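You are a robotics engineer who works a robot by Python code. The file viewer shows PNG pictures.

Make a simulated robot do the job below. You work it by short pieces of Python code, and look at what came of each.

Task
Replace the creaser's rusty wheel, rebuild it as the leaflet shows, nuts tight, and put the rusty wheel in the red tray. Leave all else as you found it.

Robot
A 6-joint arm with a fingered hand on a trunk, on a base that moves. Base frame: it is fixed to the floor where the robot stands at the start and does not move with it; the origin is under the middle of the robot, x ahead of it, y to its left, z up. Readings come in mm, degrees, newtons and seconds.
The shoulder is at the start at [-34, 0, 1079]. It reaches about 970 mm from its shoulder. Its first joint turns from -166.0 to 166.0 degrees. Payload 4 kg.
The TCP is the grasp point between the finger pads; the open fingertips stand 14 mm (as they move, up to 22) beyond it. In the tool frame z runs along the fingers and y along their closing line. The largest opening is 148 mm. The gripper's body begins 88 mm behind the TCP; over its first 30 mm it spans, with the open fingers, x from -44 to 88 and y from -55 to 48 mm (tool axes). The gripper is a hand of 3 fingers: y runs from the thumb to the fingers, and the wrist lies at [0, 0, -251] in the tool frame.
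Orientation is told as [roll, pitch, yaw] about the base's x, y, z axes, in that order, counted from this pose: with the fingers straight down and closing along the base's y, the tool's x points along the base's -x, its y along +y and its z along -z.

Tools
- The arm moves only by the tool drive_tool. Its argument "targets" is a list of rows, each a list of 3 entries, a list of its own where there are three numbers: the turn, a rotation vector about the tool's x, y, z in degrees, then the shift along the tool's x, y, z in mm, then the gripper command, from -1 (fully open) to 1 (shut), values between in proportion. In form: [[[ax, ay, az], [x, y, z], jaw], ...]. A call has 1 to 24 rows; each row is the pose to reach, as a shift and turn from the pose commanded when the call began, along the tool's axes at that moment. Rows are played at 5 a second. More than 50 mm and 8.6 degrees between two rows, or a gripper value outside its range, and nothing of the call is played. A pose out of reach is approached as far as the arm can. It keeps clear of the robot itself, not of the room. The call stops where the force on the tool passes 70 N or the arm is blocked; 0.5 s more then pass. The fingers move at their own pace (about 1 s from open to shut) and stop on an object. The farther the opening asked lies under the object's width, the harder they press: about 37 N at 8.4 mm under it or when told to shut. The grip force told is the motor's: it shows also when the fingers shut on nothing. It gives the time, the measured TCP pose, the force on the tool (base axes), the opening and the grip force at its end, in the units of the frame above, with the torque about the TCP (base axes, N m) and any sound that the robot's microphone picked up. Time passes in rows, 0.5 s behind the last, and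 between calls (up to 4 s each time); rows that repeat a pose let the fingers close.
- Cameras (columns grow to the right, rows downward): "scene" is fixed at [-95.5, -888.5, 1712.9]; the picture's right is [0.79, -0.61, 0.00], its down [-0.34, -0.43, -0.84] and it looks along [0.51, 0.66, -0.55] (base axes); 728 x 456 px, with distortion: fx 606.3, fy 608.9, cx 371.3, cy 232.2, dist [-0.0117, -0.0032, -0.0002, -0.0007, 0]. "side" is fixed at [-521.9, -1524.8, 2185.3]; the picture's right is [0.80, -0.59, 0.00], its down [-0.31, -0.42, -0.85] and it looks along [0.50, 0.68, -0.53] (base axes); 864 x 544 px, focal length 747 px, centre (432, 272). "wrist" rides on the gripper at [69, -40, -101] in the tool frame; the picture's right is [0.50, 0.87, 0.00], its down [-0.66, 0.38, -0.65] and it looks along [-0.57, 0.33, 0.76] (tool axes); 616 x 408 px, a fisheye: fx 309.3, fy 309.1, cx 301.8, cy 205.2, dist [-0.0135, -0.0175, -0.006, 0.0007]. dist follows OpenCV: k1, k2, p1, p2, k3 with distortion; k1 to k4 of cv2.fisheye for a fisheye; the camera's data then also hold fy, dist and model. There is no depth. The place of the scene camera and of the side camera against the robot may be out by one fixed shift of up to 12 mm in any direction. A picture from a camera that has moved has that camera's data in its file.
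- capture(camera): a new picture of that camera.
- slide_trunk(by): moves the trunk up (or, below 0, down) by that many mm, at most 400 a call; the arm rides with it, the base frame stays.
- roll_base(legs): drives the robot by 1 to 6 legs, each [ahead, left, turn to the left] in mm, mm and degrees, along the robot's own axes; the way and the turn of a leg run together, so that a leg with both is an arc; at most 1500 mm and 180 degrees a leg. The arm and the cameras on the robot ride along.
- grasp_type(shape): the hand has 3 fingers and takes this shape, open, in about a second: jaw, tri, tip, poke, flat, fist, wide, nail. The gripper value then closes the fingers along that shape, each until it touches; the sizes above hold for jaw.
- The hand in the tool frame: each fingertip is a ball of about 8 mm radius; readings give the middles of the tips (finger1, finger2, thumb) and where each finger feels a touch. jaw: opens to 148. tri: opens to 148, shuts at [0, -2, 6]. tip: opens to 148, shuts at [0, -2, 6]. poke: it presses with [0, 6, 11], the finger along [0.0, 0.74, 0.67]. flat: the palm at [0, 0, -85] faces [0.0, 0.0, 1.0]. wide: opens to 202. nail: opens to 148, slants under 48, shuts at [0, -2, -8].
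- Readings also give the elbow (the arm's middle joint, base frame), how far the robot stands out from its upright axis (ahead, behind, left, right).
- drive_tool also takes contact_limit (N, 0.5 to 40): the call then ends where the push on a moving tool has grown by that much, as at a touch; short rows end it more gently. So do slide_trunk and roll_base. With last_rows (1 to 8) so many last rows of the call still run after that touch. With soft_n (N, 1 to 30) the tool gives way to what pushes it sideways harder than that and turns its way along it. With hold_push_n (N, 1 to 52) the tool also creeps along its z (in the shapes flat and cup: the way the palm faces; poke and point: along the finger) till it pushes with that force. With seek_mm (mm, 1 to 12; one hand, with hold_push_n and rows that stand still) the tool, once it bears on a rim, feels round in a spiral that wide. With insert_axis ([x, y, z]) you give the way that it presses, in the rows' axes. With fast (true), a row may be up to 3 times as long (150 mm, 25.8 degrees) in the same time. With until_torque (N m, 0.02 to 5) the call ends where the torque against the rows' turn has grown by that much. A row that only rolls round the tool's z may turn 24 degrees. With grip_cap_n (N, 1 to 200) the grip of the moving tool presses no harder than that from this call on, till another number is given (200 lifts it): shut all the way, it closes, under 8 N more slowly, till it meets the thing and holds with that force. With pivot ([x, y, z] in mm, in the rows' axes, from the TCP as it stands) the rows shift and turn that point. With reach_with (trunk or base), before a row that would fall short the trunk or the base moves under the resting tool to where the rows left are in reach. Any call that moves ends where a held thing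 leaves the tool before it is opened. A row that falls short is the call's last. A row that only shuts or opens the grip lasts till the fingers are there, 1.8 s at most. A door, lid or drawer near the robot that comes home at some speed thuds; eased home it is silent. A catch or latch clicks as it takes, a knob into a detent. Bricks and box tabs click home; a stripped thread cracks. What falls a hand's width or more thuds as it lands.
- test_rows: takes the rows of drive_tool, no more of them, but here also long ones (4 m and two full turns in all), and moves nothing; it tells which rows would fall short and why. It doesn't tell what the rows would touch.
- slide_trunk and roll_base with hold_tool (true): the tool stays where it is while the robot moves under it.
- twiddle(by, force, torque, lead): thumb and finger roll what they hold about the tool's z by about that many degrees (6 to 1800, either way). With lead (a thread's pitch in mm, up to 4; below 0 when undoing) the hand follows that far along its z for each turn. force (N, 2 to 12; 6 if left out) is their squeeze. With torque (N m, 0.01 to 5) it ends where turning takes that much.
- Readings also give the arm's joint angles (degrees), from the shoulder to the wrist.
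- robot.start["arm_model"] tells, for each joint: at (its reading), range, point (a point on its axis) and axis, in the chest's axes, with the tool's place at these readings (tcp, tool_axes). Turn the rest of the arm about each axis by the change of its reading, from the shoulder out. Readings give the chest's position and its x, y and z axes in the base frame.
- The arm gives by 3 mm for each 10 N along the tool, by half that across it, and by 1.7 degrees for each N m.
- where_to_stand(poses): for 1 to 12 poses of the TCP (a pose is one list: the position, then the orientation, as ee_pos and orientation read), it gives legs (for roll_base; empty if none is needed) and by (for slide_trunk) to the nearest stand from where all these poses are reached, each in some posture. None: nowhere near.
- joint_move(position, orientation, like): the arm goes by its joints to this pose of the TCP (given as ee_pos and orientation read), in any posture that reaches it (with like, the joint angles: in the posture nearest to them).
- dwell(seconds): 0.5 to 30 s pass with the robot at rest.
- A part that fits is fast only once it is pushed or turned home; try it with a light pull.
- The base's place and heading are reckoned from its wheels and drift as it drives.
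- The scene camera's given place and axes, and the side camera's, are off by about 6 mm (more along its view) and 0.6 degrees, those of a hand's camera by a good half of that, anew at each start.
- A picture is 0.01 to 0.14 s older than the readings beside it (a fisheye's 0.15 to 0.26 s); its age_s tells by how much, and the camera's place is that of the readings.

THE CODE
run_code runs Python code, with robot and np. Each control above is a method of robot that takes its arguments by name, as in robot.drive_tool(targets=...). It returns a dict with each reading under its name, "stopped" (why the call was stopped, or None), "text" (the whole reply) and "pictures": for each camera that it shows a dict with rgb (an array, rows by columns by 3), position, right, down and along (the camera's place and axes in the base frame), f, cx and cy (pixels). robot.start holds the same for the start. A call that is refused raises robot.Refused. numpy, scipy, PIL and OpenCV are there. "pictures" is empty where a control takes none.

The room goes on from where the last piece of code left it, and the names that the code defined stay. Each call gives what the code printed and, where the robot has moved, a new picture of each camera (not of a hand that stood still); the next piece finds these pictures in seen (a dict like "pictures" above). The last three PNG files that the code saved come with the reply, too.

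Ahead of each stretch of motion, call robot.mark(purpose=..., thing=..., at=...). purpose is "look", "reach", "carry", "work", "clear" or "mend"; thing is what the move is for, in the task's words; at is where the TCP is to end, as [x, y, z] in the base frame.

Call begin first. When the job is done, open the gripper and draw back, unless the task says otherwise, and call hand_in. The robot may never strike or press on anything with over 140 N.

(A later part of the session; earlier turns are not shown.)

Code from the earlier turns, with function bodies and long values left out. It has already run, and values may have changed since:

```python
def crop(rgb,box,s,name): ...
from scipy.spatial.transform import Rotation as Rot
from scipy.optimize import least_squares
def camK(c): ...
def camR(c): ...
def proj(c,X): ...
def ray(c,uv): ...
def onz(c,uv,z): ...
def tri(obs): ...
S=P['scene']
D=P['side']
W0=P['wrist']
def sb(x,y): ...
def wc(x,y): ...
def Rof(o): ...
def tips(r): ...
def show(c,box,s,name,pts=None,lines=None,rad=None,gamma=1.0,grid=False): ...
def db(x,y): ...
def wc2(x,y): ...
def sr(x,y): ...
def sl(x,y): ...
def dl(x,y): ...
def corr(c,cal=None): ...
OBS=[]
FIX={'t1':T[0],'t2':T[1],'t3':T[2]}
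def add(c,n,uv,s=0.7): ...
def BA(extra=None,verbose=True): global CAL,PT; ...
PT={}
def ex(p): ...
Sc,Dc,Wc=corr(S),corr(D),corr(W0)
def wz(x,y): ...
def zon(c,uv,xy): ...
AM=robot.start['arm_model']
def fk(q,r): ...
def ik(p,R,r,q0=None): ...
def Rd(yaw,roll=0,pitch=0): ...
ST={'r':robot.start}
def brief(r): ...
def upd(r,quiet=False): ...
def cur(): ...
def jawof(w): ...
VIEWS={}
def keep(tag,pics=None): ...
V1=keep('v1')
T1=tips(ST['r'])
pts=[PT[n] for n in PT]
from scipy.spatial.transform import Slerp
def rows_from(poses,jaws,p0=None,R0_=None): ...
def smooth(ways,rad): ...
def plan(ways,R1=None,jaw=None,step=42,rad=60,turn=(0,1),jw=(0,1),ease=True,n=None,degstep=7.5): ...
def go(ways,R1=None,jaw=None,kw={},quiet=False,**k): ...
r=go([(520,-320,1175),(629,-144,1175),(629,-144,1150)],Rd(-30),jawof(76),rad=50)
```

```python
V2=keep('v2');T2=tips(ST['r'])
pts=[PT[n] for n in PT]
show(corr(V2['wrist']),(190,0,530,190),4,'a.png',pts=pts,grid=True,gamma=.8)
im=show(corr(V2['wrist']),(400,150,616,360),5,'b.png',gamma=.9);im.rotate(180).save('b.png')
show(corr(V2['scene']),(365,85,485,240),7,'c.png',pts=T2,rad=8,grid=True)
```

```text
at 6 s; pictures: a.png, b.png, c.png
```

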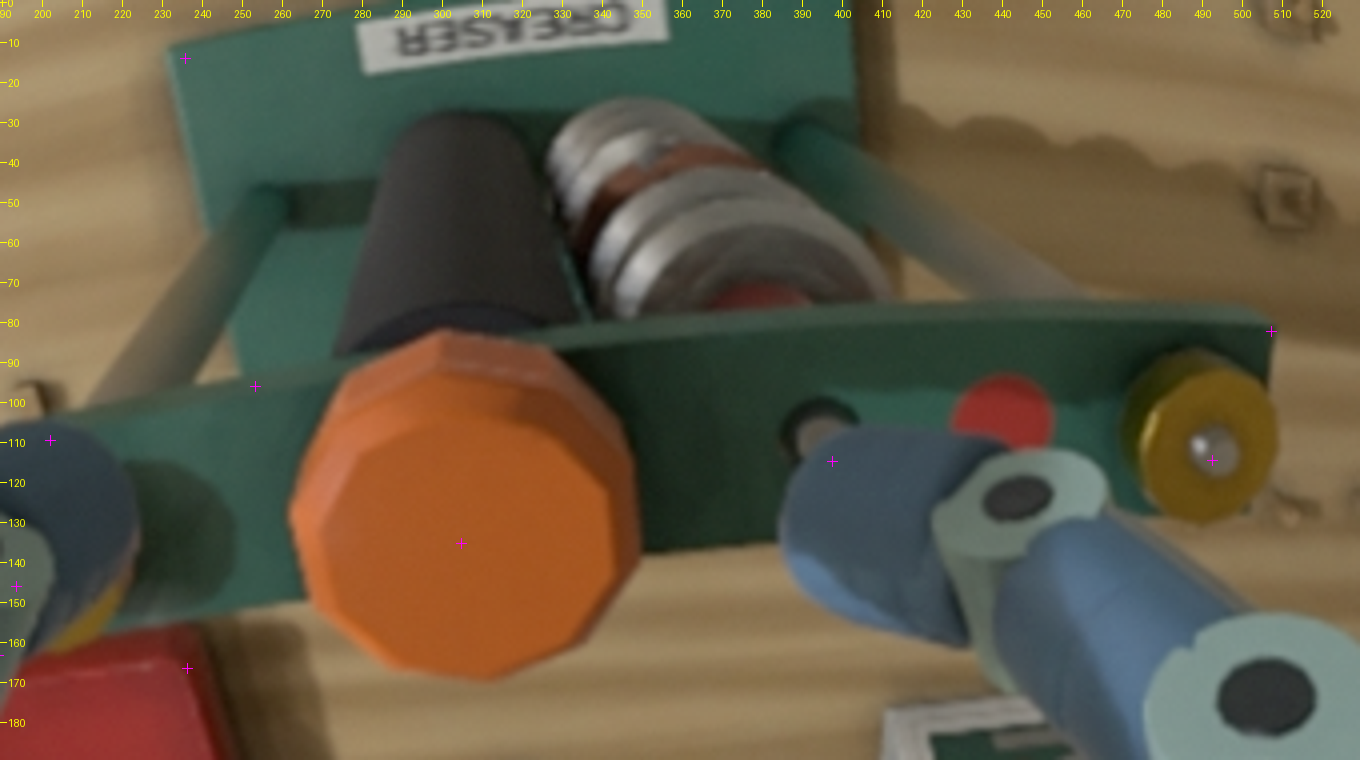

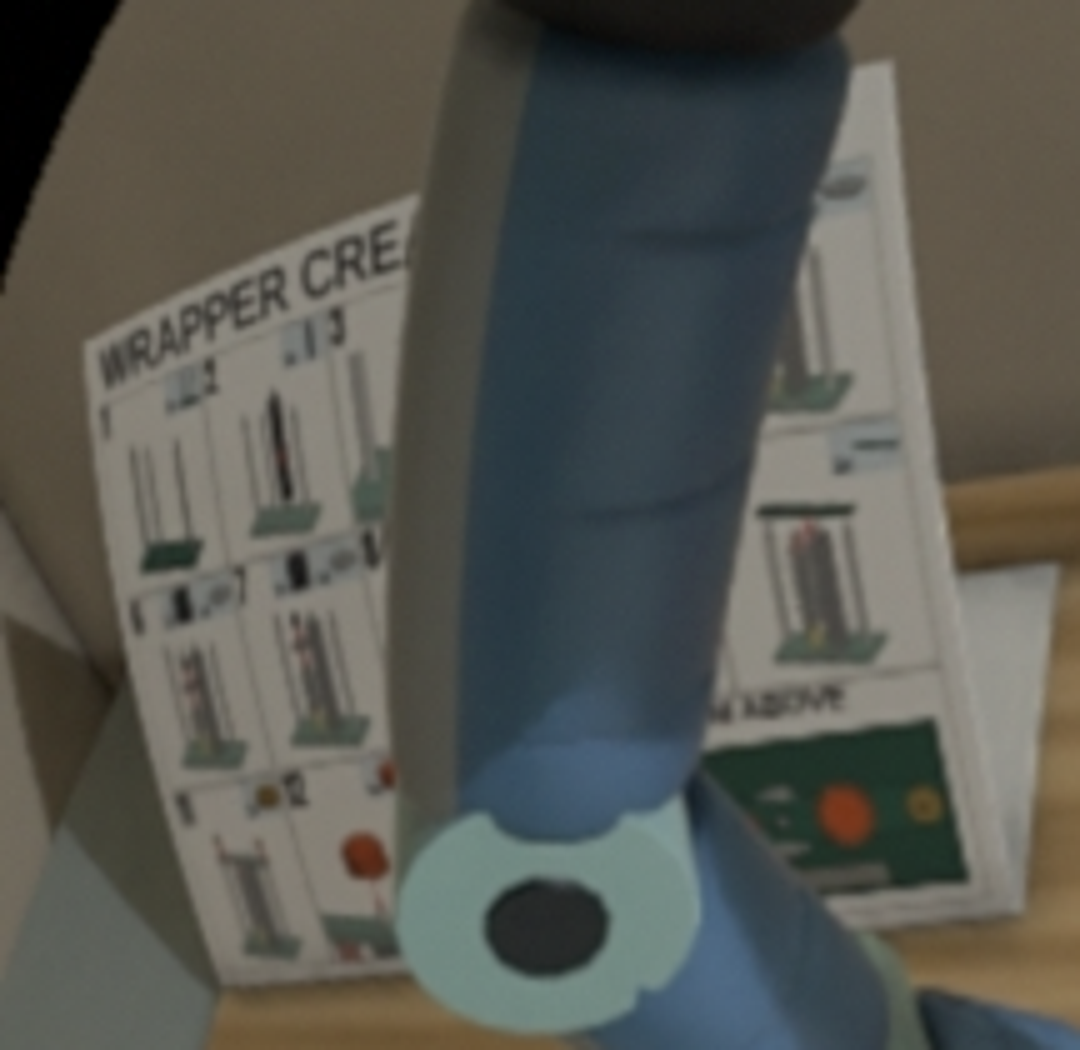

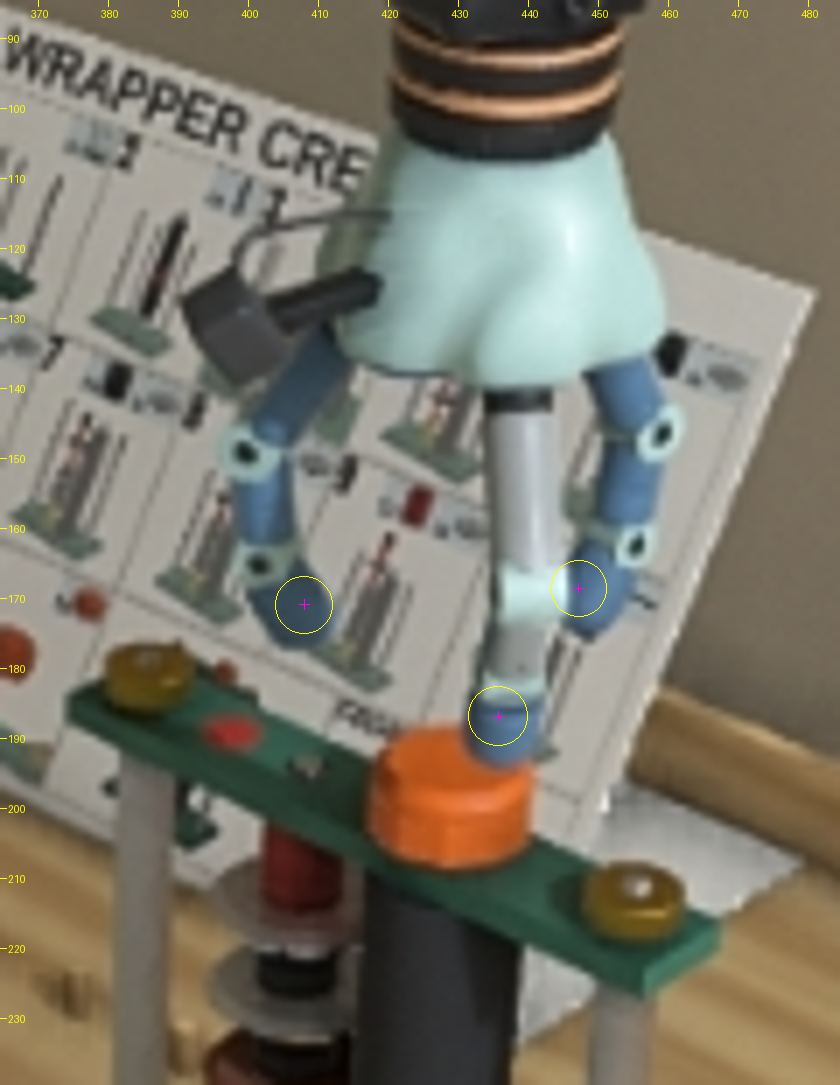

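```python
OBS[:]=[(c,n,u,s*2 if c is W0 and not n.startswith('t') else s) for c,n,u,s in OBS]
w1,w2=V1['wrist'],V2['wrist']
for i in range(3): FIX['u%d'%i]=T1[i];FIX['v%d'%i]=T2[i]
add(V1['scene'],'u0',(414.7,301),1);add(V1['scene'],'u1',(480.4,266.4),1);add(V1['scene'],'u2',(509.2,325.7),1)
add(V2['scene'],'v0',(407.3,171.2),1);add(V2['scene'],'v1',(447.6,169.5),1);add(V2['scene'],'v2',(435.8,188),1)
add(w2,'v1',(306.3,255),3)
for n,u in [('knobtop',(307,135)),('studL',(493,112)),('barFL',(508.3,81)),('bFR',(231.6,11.7)),('dot',(440.5,104)),('spin',(394.5,107.5))]: add(w2,n,u,1)
for n,u in [('knobtop',(424.5,366.5)),('studR',(380.7,359)),('bFR',(362.2,174.5)),('bFL',(462.7,214)),('bBR',(328.7,228)),('barFR',(376,341.5))]: add(w1,n,u,1.2)
add(w1,'rest1',(284.5,215),1);add(w1,'rest2',(208.5,193.5),1)
add(S,'dot',(397.8,189.2));add(D,'dot',db(294,131))
def ex(p): return [(p['bFL'][2]-p['bFR'][2])/.5,(p['bBR'][2]-p['bFR'][2])/.5,(p['studL'][2]-p['studR'][2])/.3,(p['barFL'][2]-p['barFR'][2])/.5,(p['barBR'][2]-p['barFR'][2])/.5,(p['dot'][2]-p['barFR'][2])/.5,
   (p['padA'][2]-p['padB'][2])/1,(p['rest1'][2]-p['rest2'][2])/1,(p['trayBL'][2]-p['trayFL'][2])/1,(p['leafTL'][2]-p['leafTR'][2])/1,(p['rest1'][2]-p['bFR'][2])/5,(p['boardFL'][2]+10-p['bFR'][2])/5,(p['padA'][2]-10-p['bFR'][2])/6,(p['spin'][2]-p['barFR'][2])/2]
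BA(ex)
def circ(c,r,n=48): 
    a=np.linspace(0,2*np.pi,n);return np.array(c)+np.c_[r*np.cos(a),r*np.sin(a),0*a]
kt=PT['knobtop'];zb=PT['barFR'][2]
L=[circ(kt,21),circ(kt-[0,0,3],23),circ([kt[0],kt[1],zb+1],23)]+[circ([*PT[n][:2],z],14) for n in('studL','studR') for z in (zb,zb+10)]
show(corr(w2),(190,0,530,190),4,'a.png',pts=[PT[n] for n in PT],lines=L,gamma=.8)
show(corr(w1),(340,300,480,400),8,'b.png',pts=[PT[n] for n in PT],lines=L,gamma=.8)
show(corr(S),(365,165,485,240),9,'c.png',pts=[PT[n] for n in PT],lines=L)
```

```text
scene [-7.84, -9.18, -7.07, 0.51, -0.16, 0.32]
side [-0.57, -1.41, -8.49, -0.03, 0.23, -0.16]
wrist [-1.19, 2.71, 4.43, -0.01, 0.11, -0.11]
bBR [ 707.2 -220.2  818.5] +- [2.5 2.3 2.3]  res [0.1, 0.1, 0.9, 0.6]
bFL [547.7 -13.9 818.5] +- [2.3 3.1 2.3]  res [0.2, 0.8, 0.2, 0.9]
bFR [ 582.5 -237.8  818.5] +- [1.6 1.7 2.2]  res [0.9, 0.2, 0.4, 0.5, 1.7]
barBR [ 657.9 -225.  1078.4] +- [2.6 2.5 1.9]  res [0.0, 0.1]
barFL [ 592.8  -14.5 1078.3] +- [1.4 1.9 1.9]  res [0.5, 0.4, 0.3]
barFR [ 622.9 -231.2 1078.4] +- [2.4 2.3 1.9]  res [0.2, 0.2, 1.3, 0.8]
boardFL [405.1 408.2 808.1] +- [4.2 8.9 5.4]  res [0.2, 0.2]
dot [ 616.5  -62.  1078.5] +- [1.4 1.5 1.9]  res [0.3, 0.6, 0.3]
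knobtop [ 630.1 -143.2 1099.5] +- [1.2 0.9 1.6]  res [0.0, 0.1, 0.1, 0.4]
leafTL [ 942.3  482.6 1072.3] +- [18. 24. 12.]  res [0.3, 0.4]
leafTR [1003.5   67.9 1072.3] +- [18.8 17.5 11.9]  res [0.2, 0.3]
padA [482.  333.4 829.1] +- [5.1 9.6 6.3]  res [0.1, 0.1]
padB [494.  252.1 829.1] +- [5.1 9.  6.4]  res [0.3, 0.5]
rest1 [ 727.9 -302.8  811.1] +- [3.5 2.6 3.7]  res [0.8, 0.9, 1.4, 0.9]
rest2 [ 749.6 -441.   811. ] +- [3.4 2.  3.7]  res [0.3, 0.4, 0.5, 0.5]
spin [ 621.   -91.8 1079.6] +- [1.4 1.3 2.1]  res [1.0, 0.1, 0.4]
studL [ 611.8  -30.8 1091.5] +- [1.6 2.2 2.6]  res [0.2, 0.2, 0.0]
studR [ 638.2 -212.3 1091.5] +- [3.4 3.4 2.6]  res [0.2, 0.3, 0.6]
trayBL [ 940.7 -235.5  838.8] +- [5.1 3.4 4.1]  res [0.4, 0.7, 1.5]
trayFL [ 819.4 -252.   838.9] +- [4.5 3.2 4.1]  res [0.8, 1.2, 0.3]
at 6 s; pictures: a.png, b.png, c.png
```

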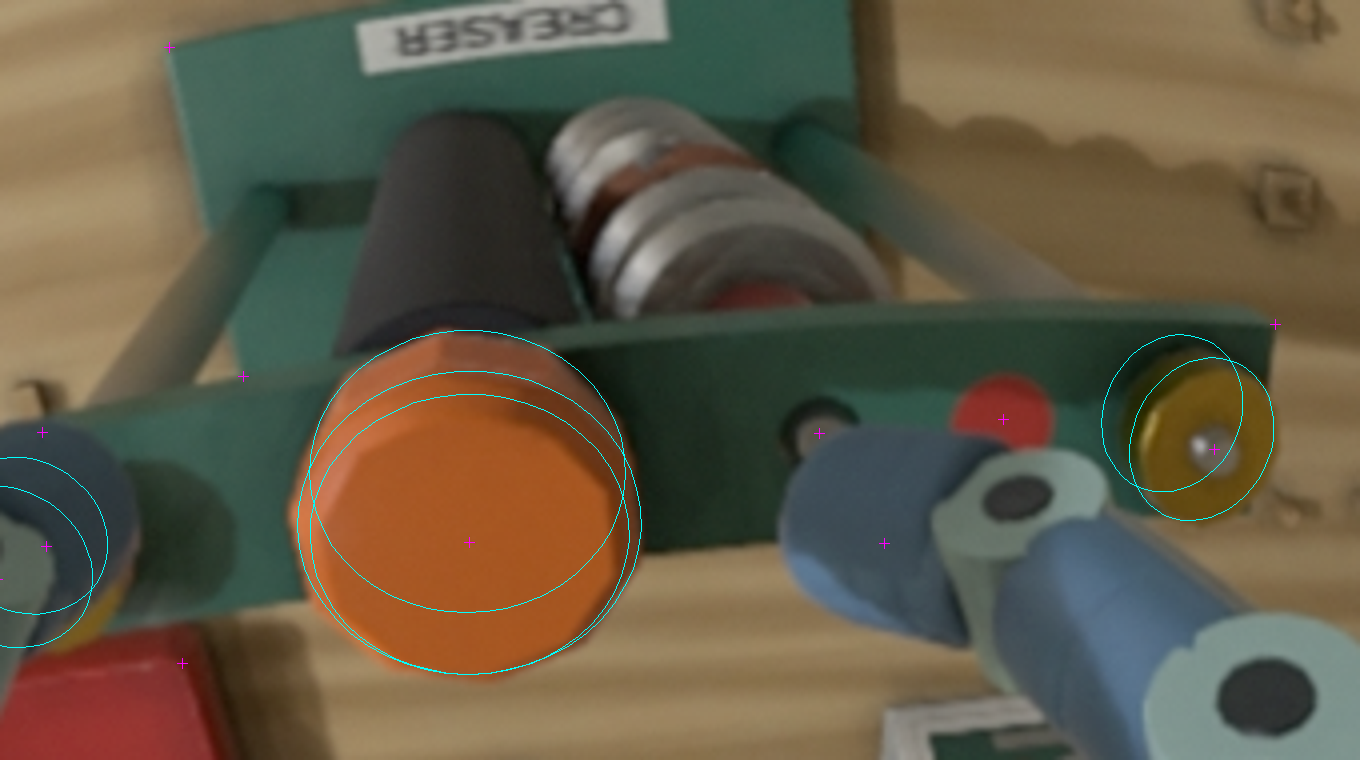

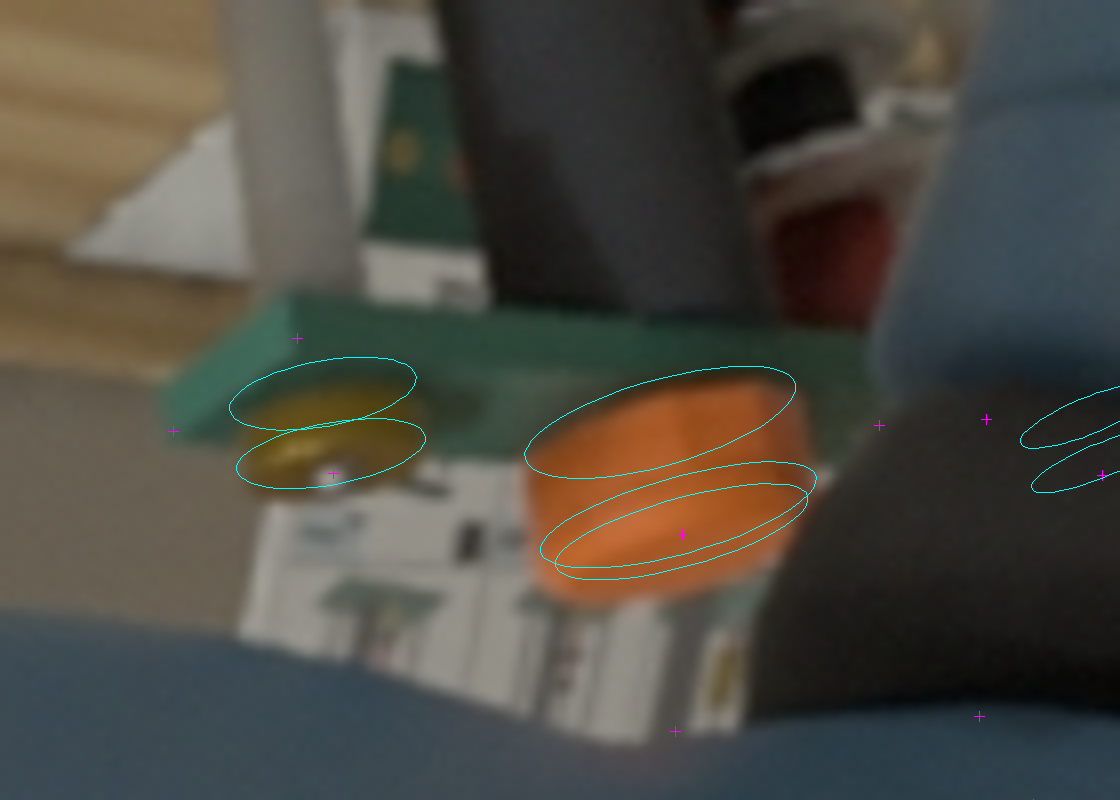

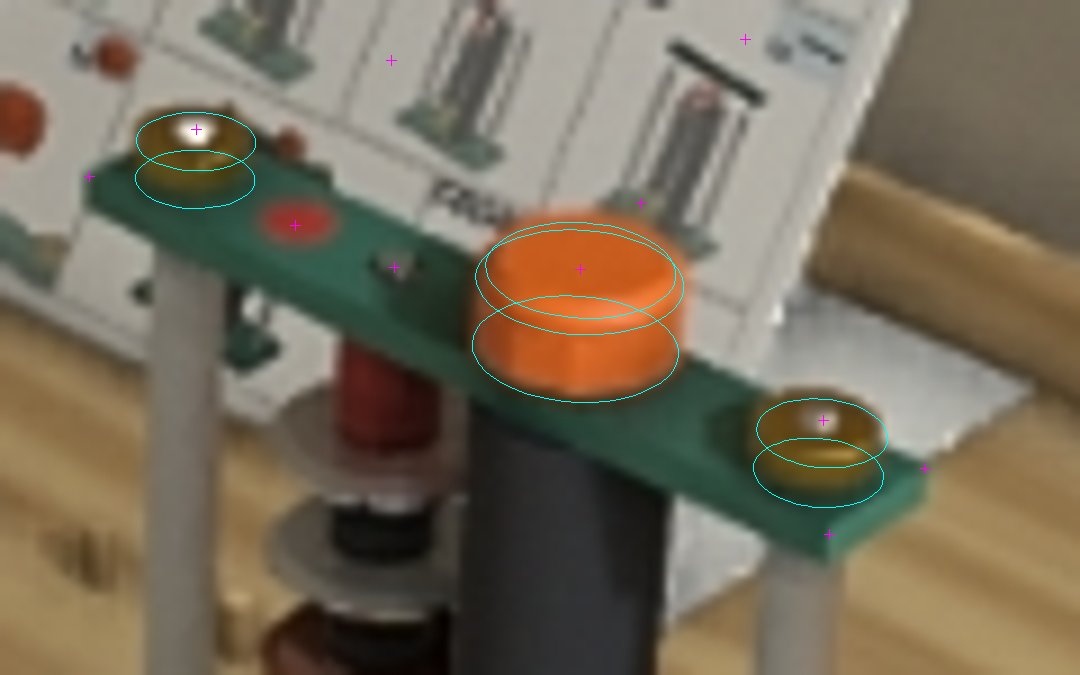

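```python
def centre(r=None):
    r=r or ST['r'];t=tips(r);A=2*(t[1:,:2]-t[0,:2]);b=(t[1:,:2]**2).sum(1)-(t[0,:2]**2).sum()
    c=np.linalg.solve(A,b);return np.r_[c,t[:,2].mean()],np.linalg.norm(t[0,:2]-c)
def grip(jaw=1.0,cap=None,n=2,quiet=False):
    kw={} if cap is None else {'grip_cap_n':cap}
    r=robot.drive_tool(targets=[[[0,0,0],[0,0,0],jaw]]*n,**kw);ST['jaw']=jaw;upd(r,quiet);print('   centre',centre());return r
robot.mark(purpose='reach',thing="creaser's orange knob",at=[630,-143,1099])
r=go([(630,-143.3,1122)],Rd(-30),jawof(64),n=2)
r=go([(630,-143.3,1099)],Rd(-30),kw={'contact_limit':6},step=8)
if r['stopped'] is None:
    r=grip(1.0,25);print(r['text'])
```

```text
t 6.6 pos [630.6, -143.4, 1121.7] ori [0.1, -0.2, -29.9] F [-0.2, 0.2, -0.4] T [0.01, 0.02, 0.03] w 62.1 gf 0.1 stop None
   tips [[32.9, 18.9, 5.8], [-32.6, 18.6, 6.0], [0.3, -39.2, 5.2]] {}
t 7.8 pos [630.6, -143.7, 1098.3] ori [0.1, -0.2, -29.9] F [0.1, 0.7, -0.1] T [0.01, -0.02, 0.01] w 63.9 gf 0.0 stop None
   tips [[35.0, 19.8, 6.4], [-35.4, 20.5, 6.5], [-0.1, -39.2, 5.2]] {}
t 9.8 pos [629.6, -144.4, 1098.4] ori [0.1, -0.1, -29.9] F [0.5, -0.4, -3.1] T [0.06, -0.01, 0.01] w 41.3 gf 25.1 stop None
   tips [[24.5, 13.7, 4.7], [-23.9, 13.1, 5.5], [-0.7, -27.0, 3.6]] {'touch': [[20.0, 11.8, 5.2], [-18.8, 11.7, 5.5], [0.7, -22.8, 4.7]]}
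   centre (array([ 629.4, -143.8, 1093.8]), np.float64(27.458495379486273))
clock: 9.8
ee_pos: [629.6, -144.4, 1098.4]
orientation: [0.1, -0.1, -29.9]
force: [0.5, -0.4, -3.1]
mean force: [0.03, -0.25, -0.05]
torque: [0.06, -0.01, 0.01]
grip_width: 41.3
grip_force: 25.1
shape: tip
fingertips: [[24.5, 13.7, 4.7], [-23.9, 13.1, 5.5], [-0.7, -27.0, 3.6]]
touch: [[20.0, 11.8, 5.2], [-18.8, 11.7, 5.5], [0.7, -22.8, 4.7]]
joint angles: [10.3, 1.6, 0.0, 100.4, 1.8, 68.4, -70.6]
elbow: [299.0, -85.6, 1440.9]
joints allow a turn about the tool's z of: [240.0, -100.0]
trunk travel left (down, up): [-232.0, 85.0]
robot x, y, heading: [223.5, -75.3, 0.4]
stands out: [473.0, 300.0, 369.0, 260.0]
chest position: [161.4, -75.3, 1084.0]
chest axes: [[0.9862, 0.0061, -0.1655], [-0.0061, 1.0, 0.0], [0.1655, 0.001, 0.9862]]
at 10 s; pictures: scene, wrist, side
```

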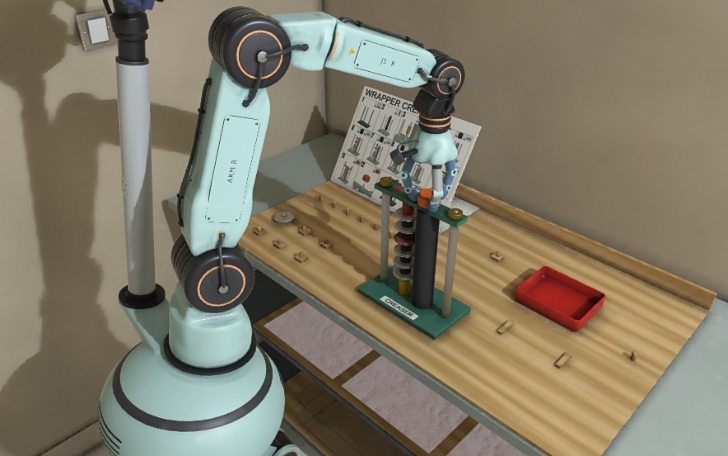

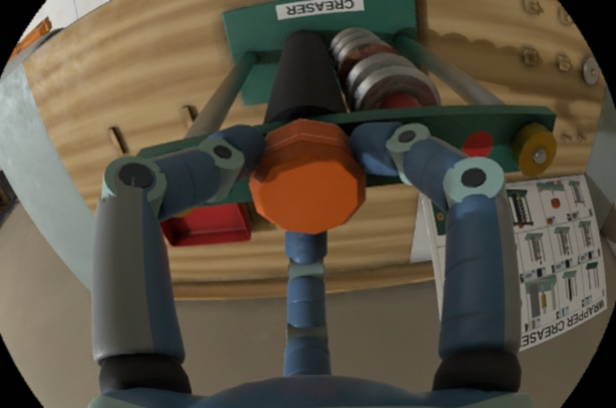

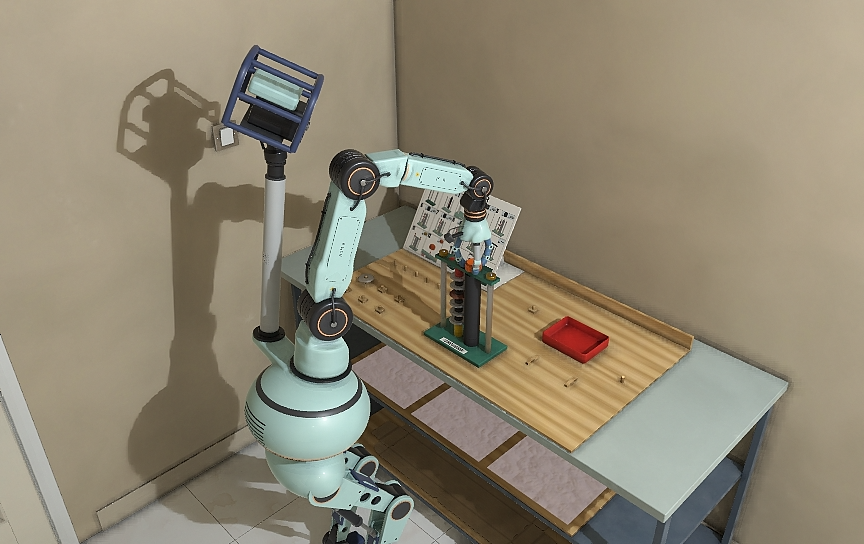

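```python
V3=keep('v3');KNOB0=cur();print(KNOB0[0])
robot.mark(purpose='work',thing="creaser's orange knob",at=[630,-144,1133])
r=upd(robot.drive_tool(targets=[[[0,0,0],[0,0,-z],1] for z in (2,4,7,10,14,18,23,29,35)],contact_limit=18));print(r['text'])
```

```text
[ 629.6 -144.4 1098.4]
t 12.8 pos [629.4, -142.7, 1134.4] ori [-0.4, 0.2, -30.0] F [-0.6, 0.0, 0.4] T [-0.02, 0.0, -0.01] w 41.6 gf 25.2 stop None
   tips [[24.5, 13.7, 4.7], [-23.3, 14.2, 5.0], [-0.7, -27.0, 3.6]] {'touch': [[19.8, 12.1, 5.3], [-18.5, 11.9, 5.1], [1.9, -23.3, 5.2]]}
clock: 12.8
ee_pos: [629.4, -142.7, 1134.4]
orientation: [-0.4, 0.2, -30.0]
force: [-0.6, 0.0, 0.4]
torque: [-0.02, 0.0, -0.01]
grip_width: 41.6
grip_force: 25.2
shape: tip
fingertips: [[24.5, 13.7, 4.7], [-23.3, 14.2, 5.0], [-0.7, -27.0, 3.6]]
touch: [[19.8, 12.1, 5.3], [-18.5, 11.9, 5.1], [1.9, -23.3, 5.2]]
joint angles: [10.3, 0.6, 0.0, 95.6, 1.5, 74.7, -70.3]
elbow: [294.4, -82.6, 1440.4]
joints allow a turn about the tool's z of: [240.0, -100.0]
trunk travel left (down, up): [-232.0, 85.0]
robot x, y, heading: [223.5, -75.3, 0.4]
stands out: [472.0, 300.0, 369.0, 260.0]
chest position: [161.2, -75.3, 1084.0]
chest axes: [[0.9862, 0.0061, -0.1653], [-0.0061, 1.0, 0.0], [0.1653, 0.001, 0.9862]]
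heard: pop
at 13 s; pictures: scene, wrist, side
```

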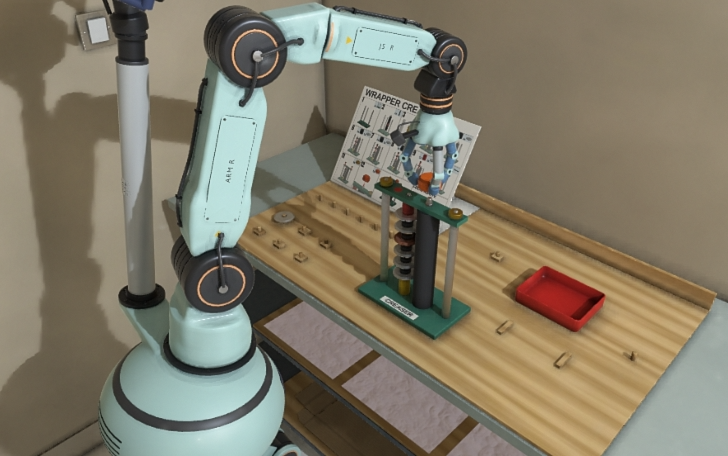

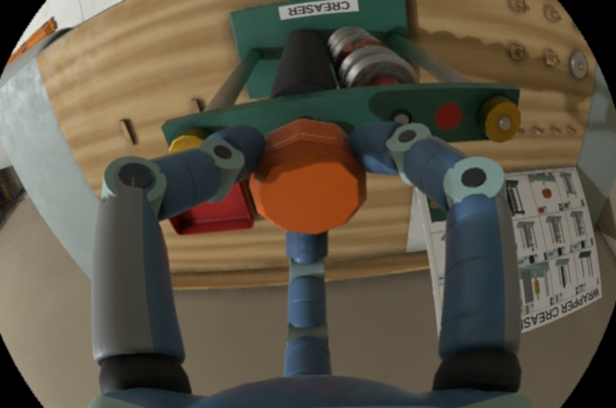

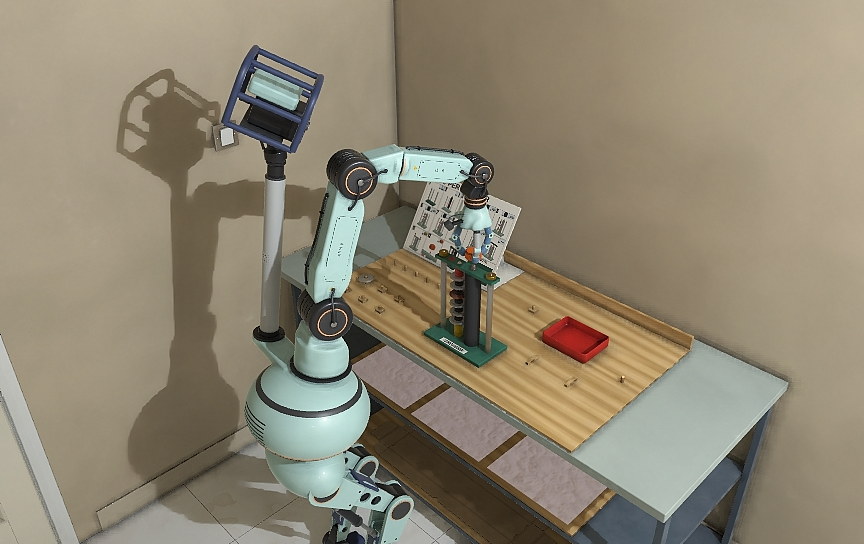

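```python
V4=keep('v4')
show(corr(V4['scene']),(370,140,480,235),10,'a.png',grid=True)
show(corr(V4['side']),(430,225,510,295),12,'b.png',grid=True)
show(corr(V4['wrist']),(350,60,560,170),6,'c.png',grid=True,gamma=.75,pts=[PT[n] for n in PT])
```

```text
at 13 s; pictures: a.png, b.png, c.png
```

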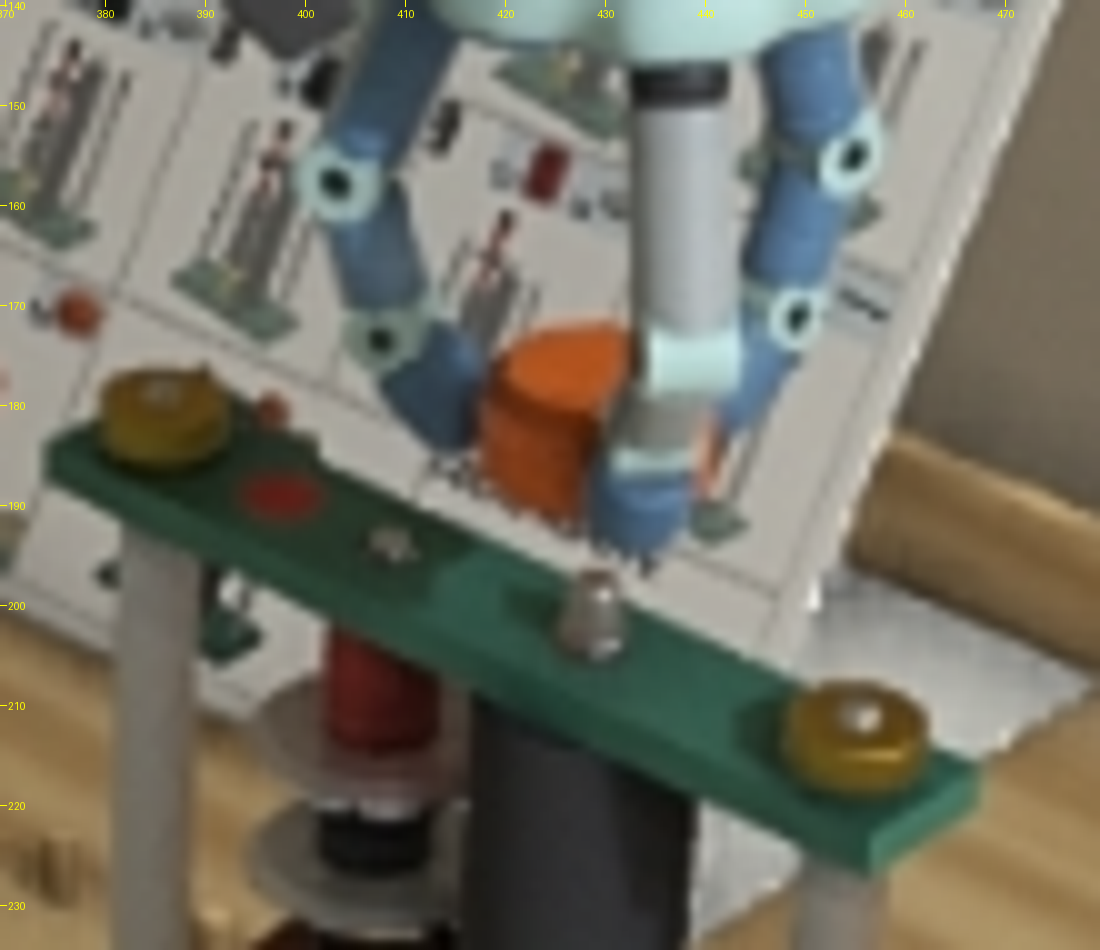

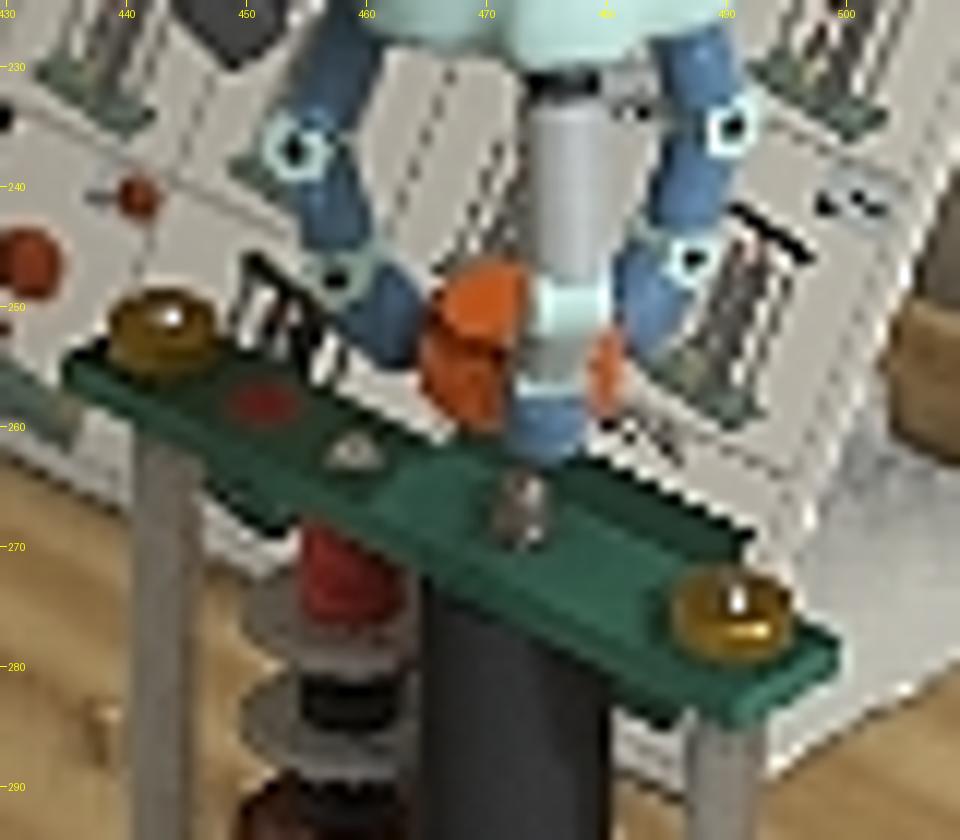

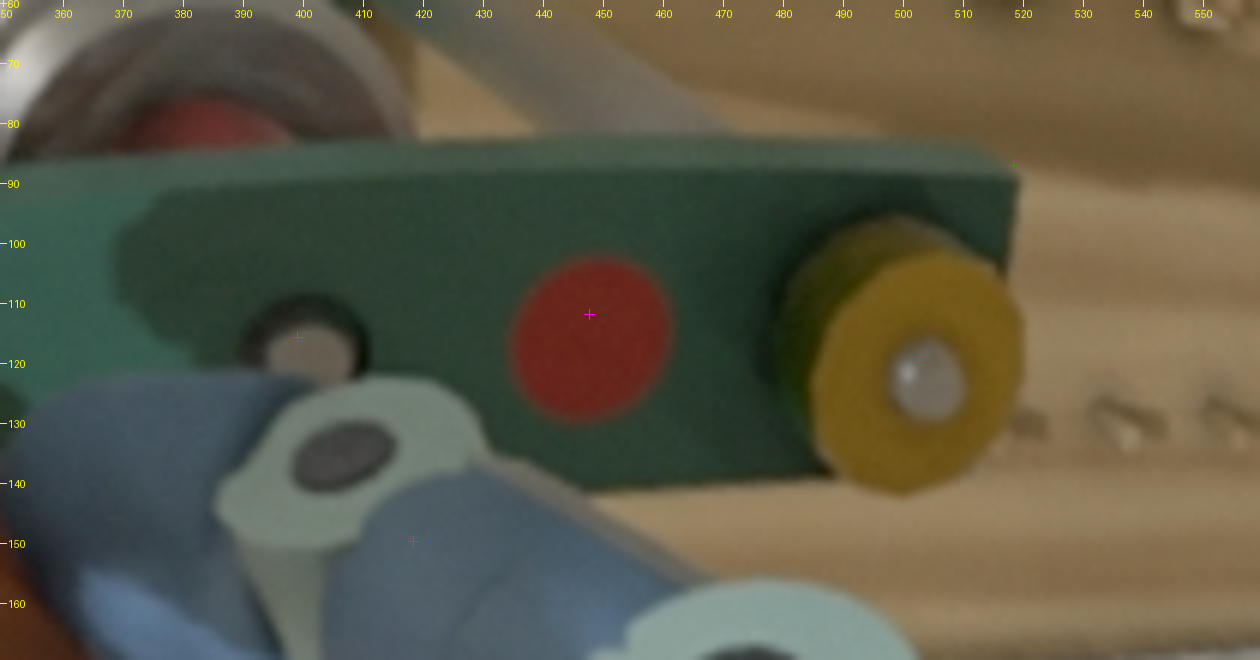

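```python
print(V3['wrist']['position'],V3['wrist']['along'].round(4).tolist(),V4['wrist']['position'],V4['wrist']['along'].round(4).tolist(),V4['wrist']['age_s'])
V4b=keep('v4b',robot.capture(camera='wrist')['pictures'])
print(V4b['wrist']['position'],np.abs(V4b['wrist']['rgb'].astype(int)-V4['wrist']['rgb']).mean())
show(corr(V3['wrist']),(110,0,616,260),3,'a.png',grid=True,gamma=.75,pts=[PT[n] for n in PT])
show(corr(V4['wrist']),(110,0,616,260),3,'b.png',grid=True,gamma=.75,pts=[PT[n] for n in PT])
show(corr(V4b['wrist']),(110,0,616,260),3,'c.png',grid=True,gamma=.75,pts=[PT[n] for n in PT])
```

```text
[ 550.  -143.4 1197.3] [0.6563, 0.0, -0.7545] [ 550.5 -143.1 1233.8] [0.6491, -0.0026, -0.7607] 0.243
[ 550.5 -143.1 1233.8] 1.7994997241320771
at 13 s; pictures: a.png, b.png, c.png
```

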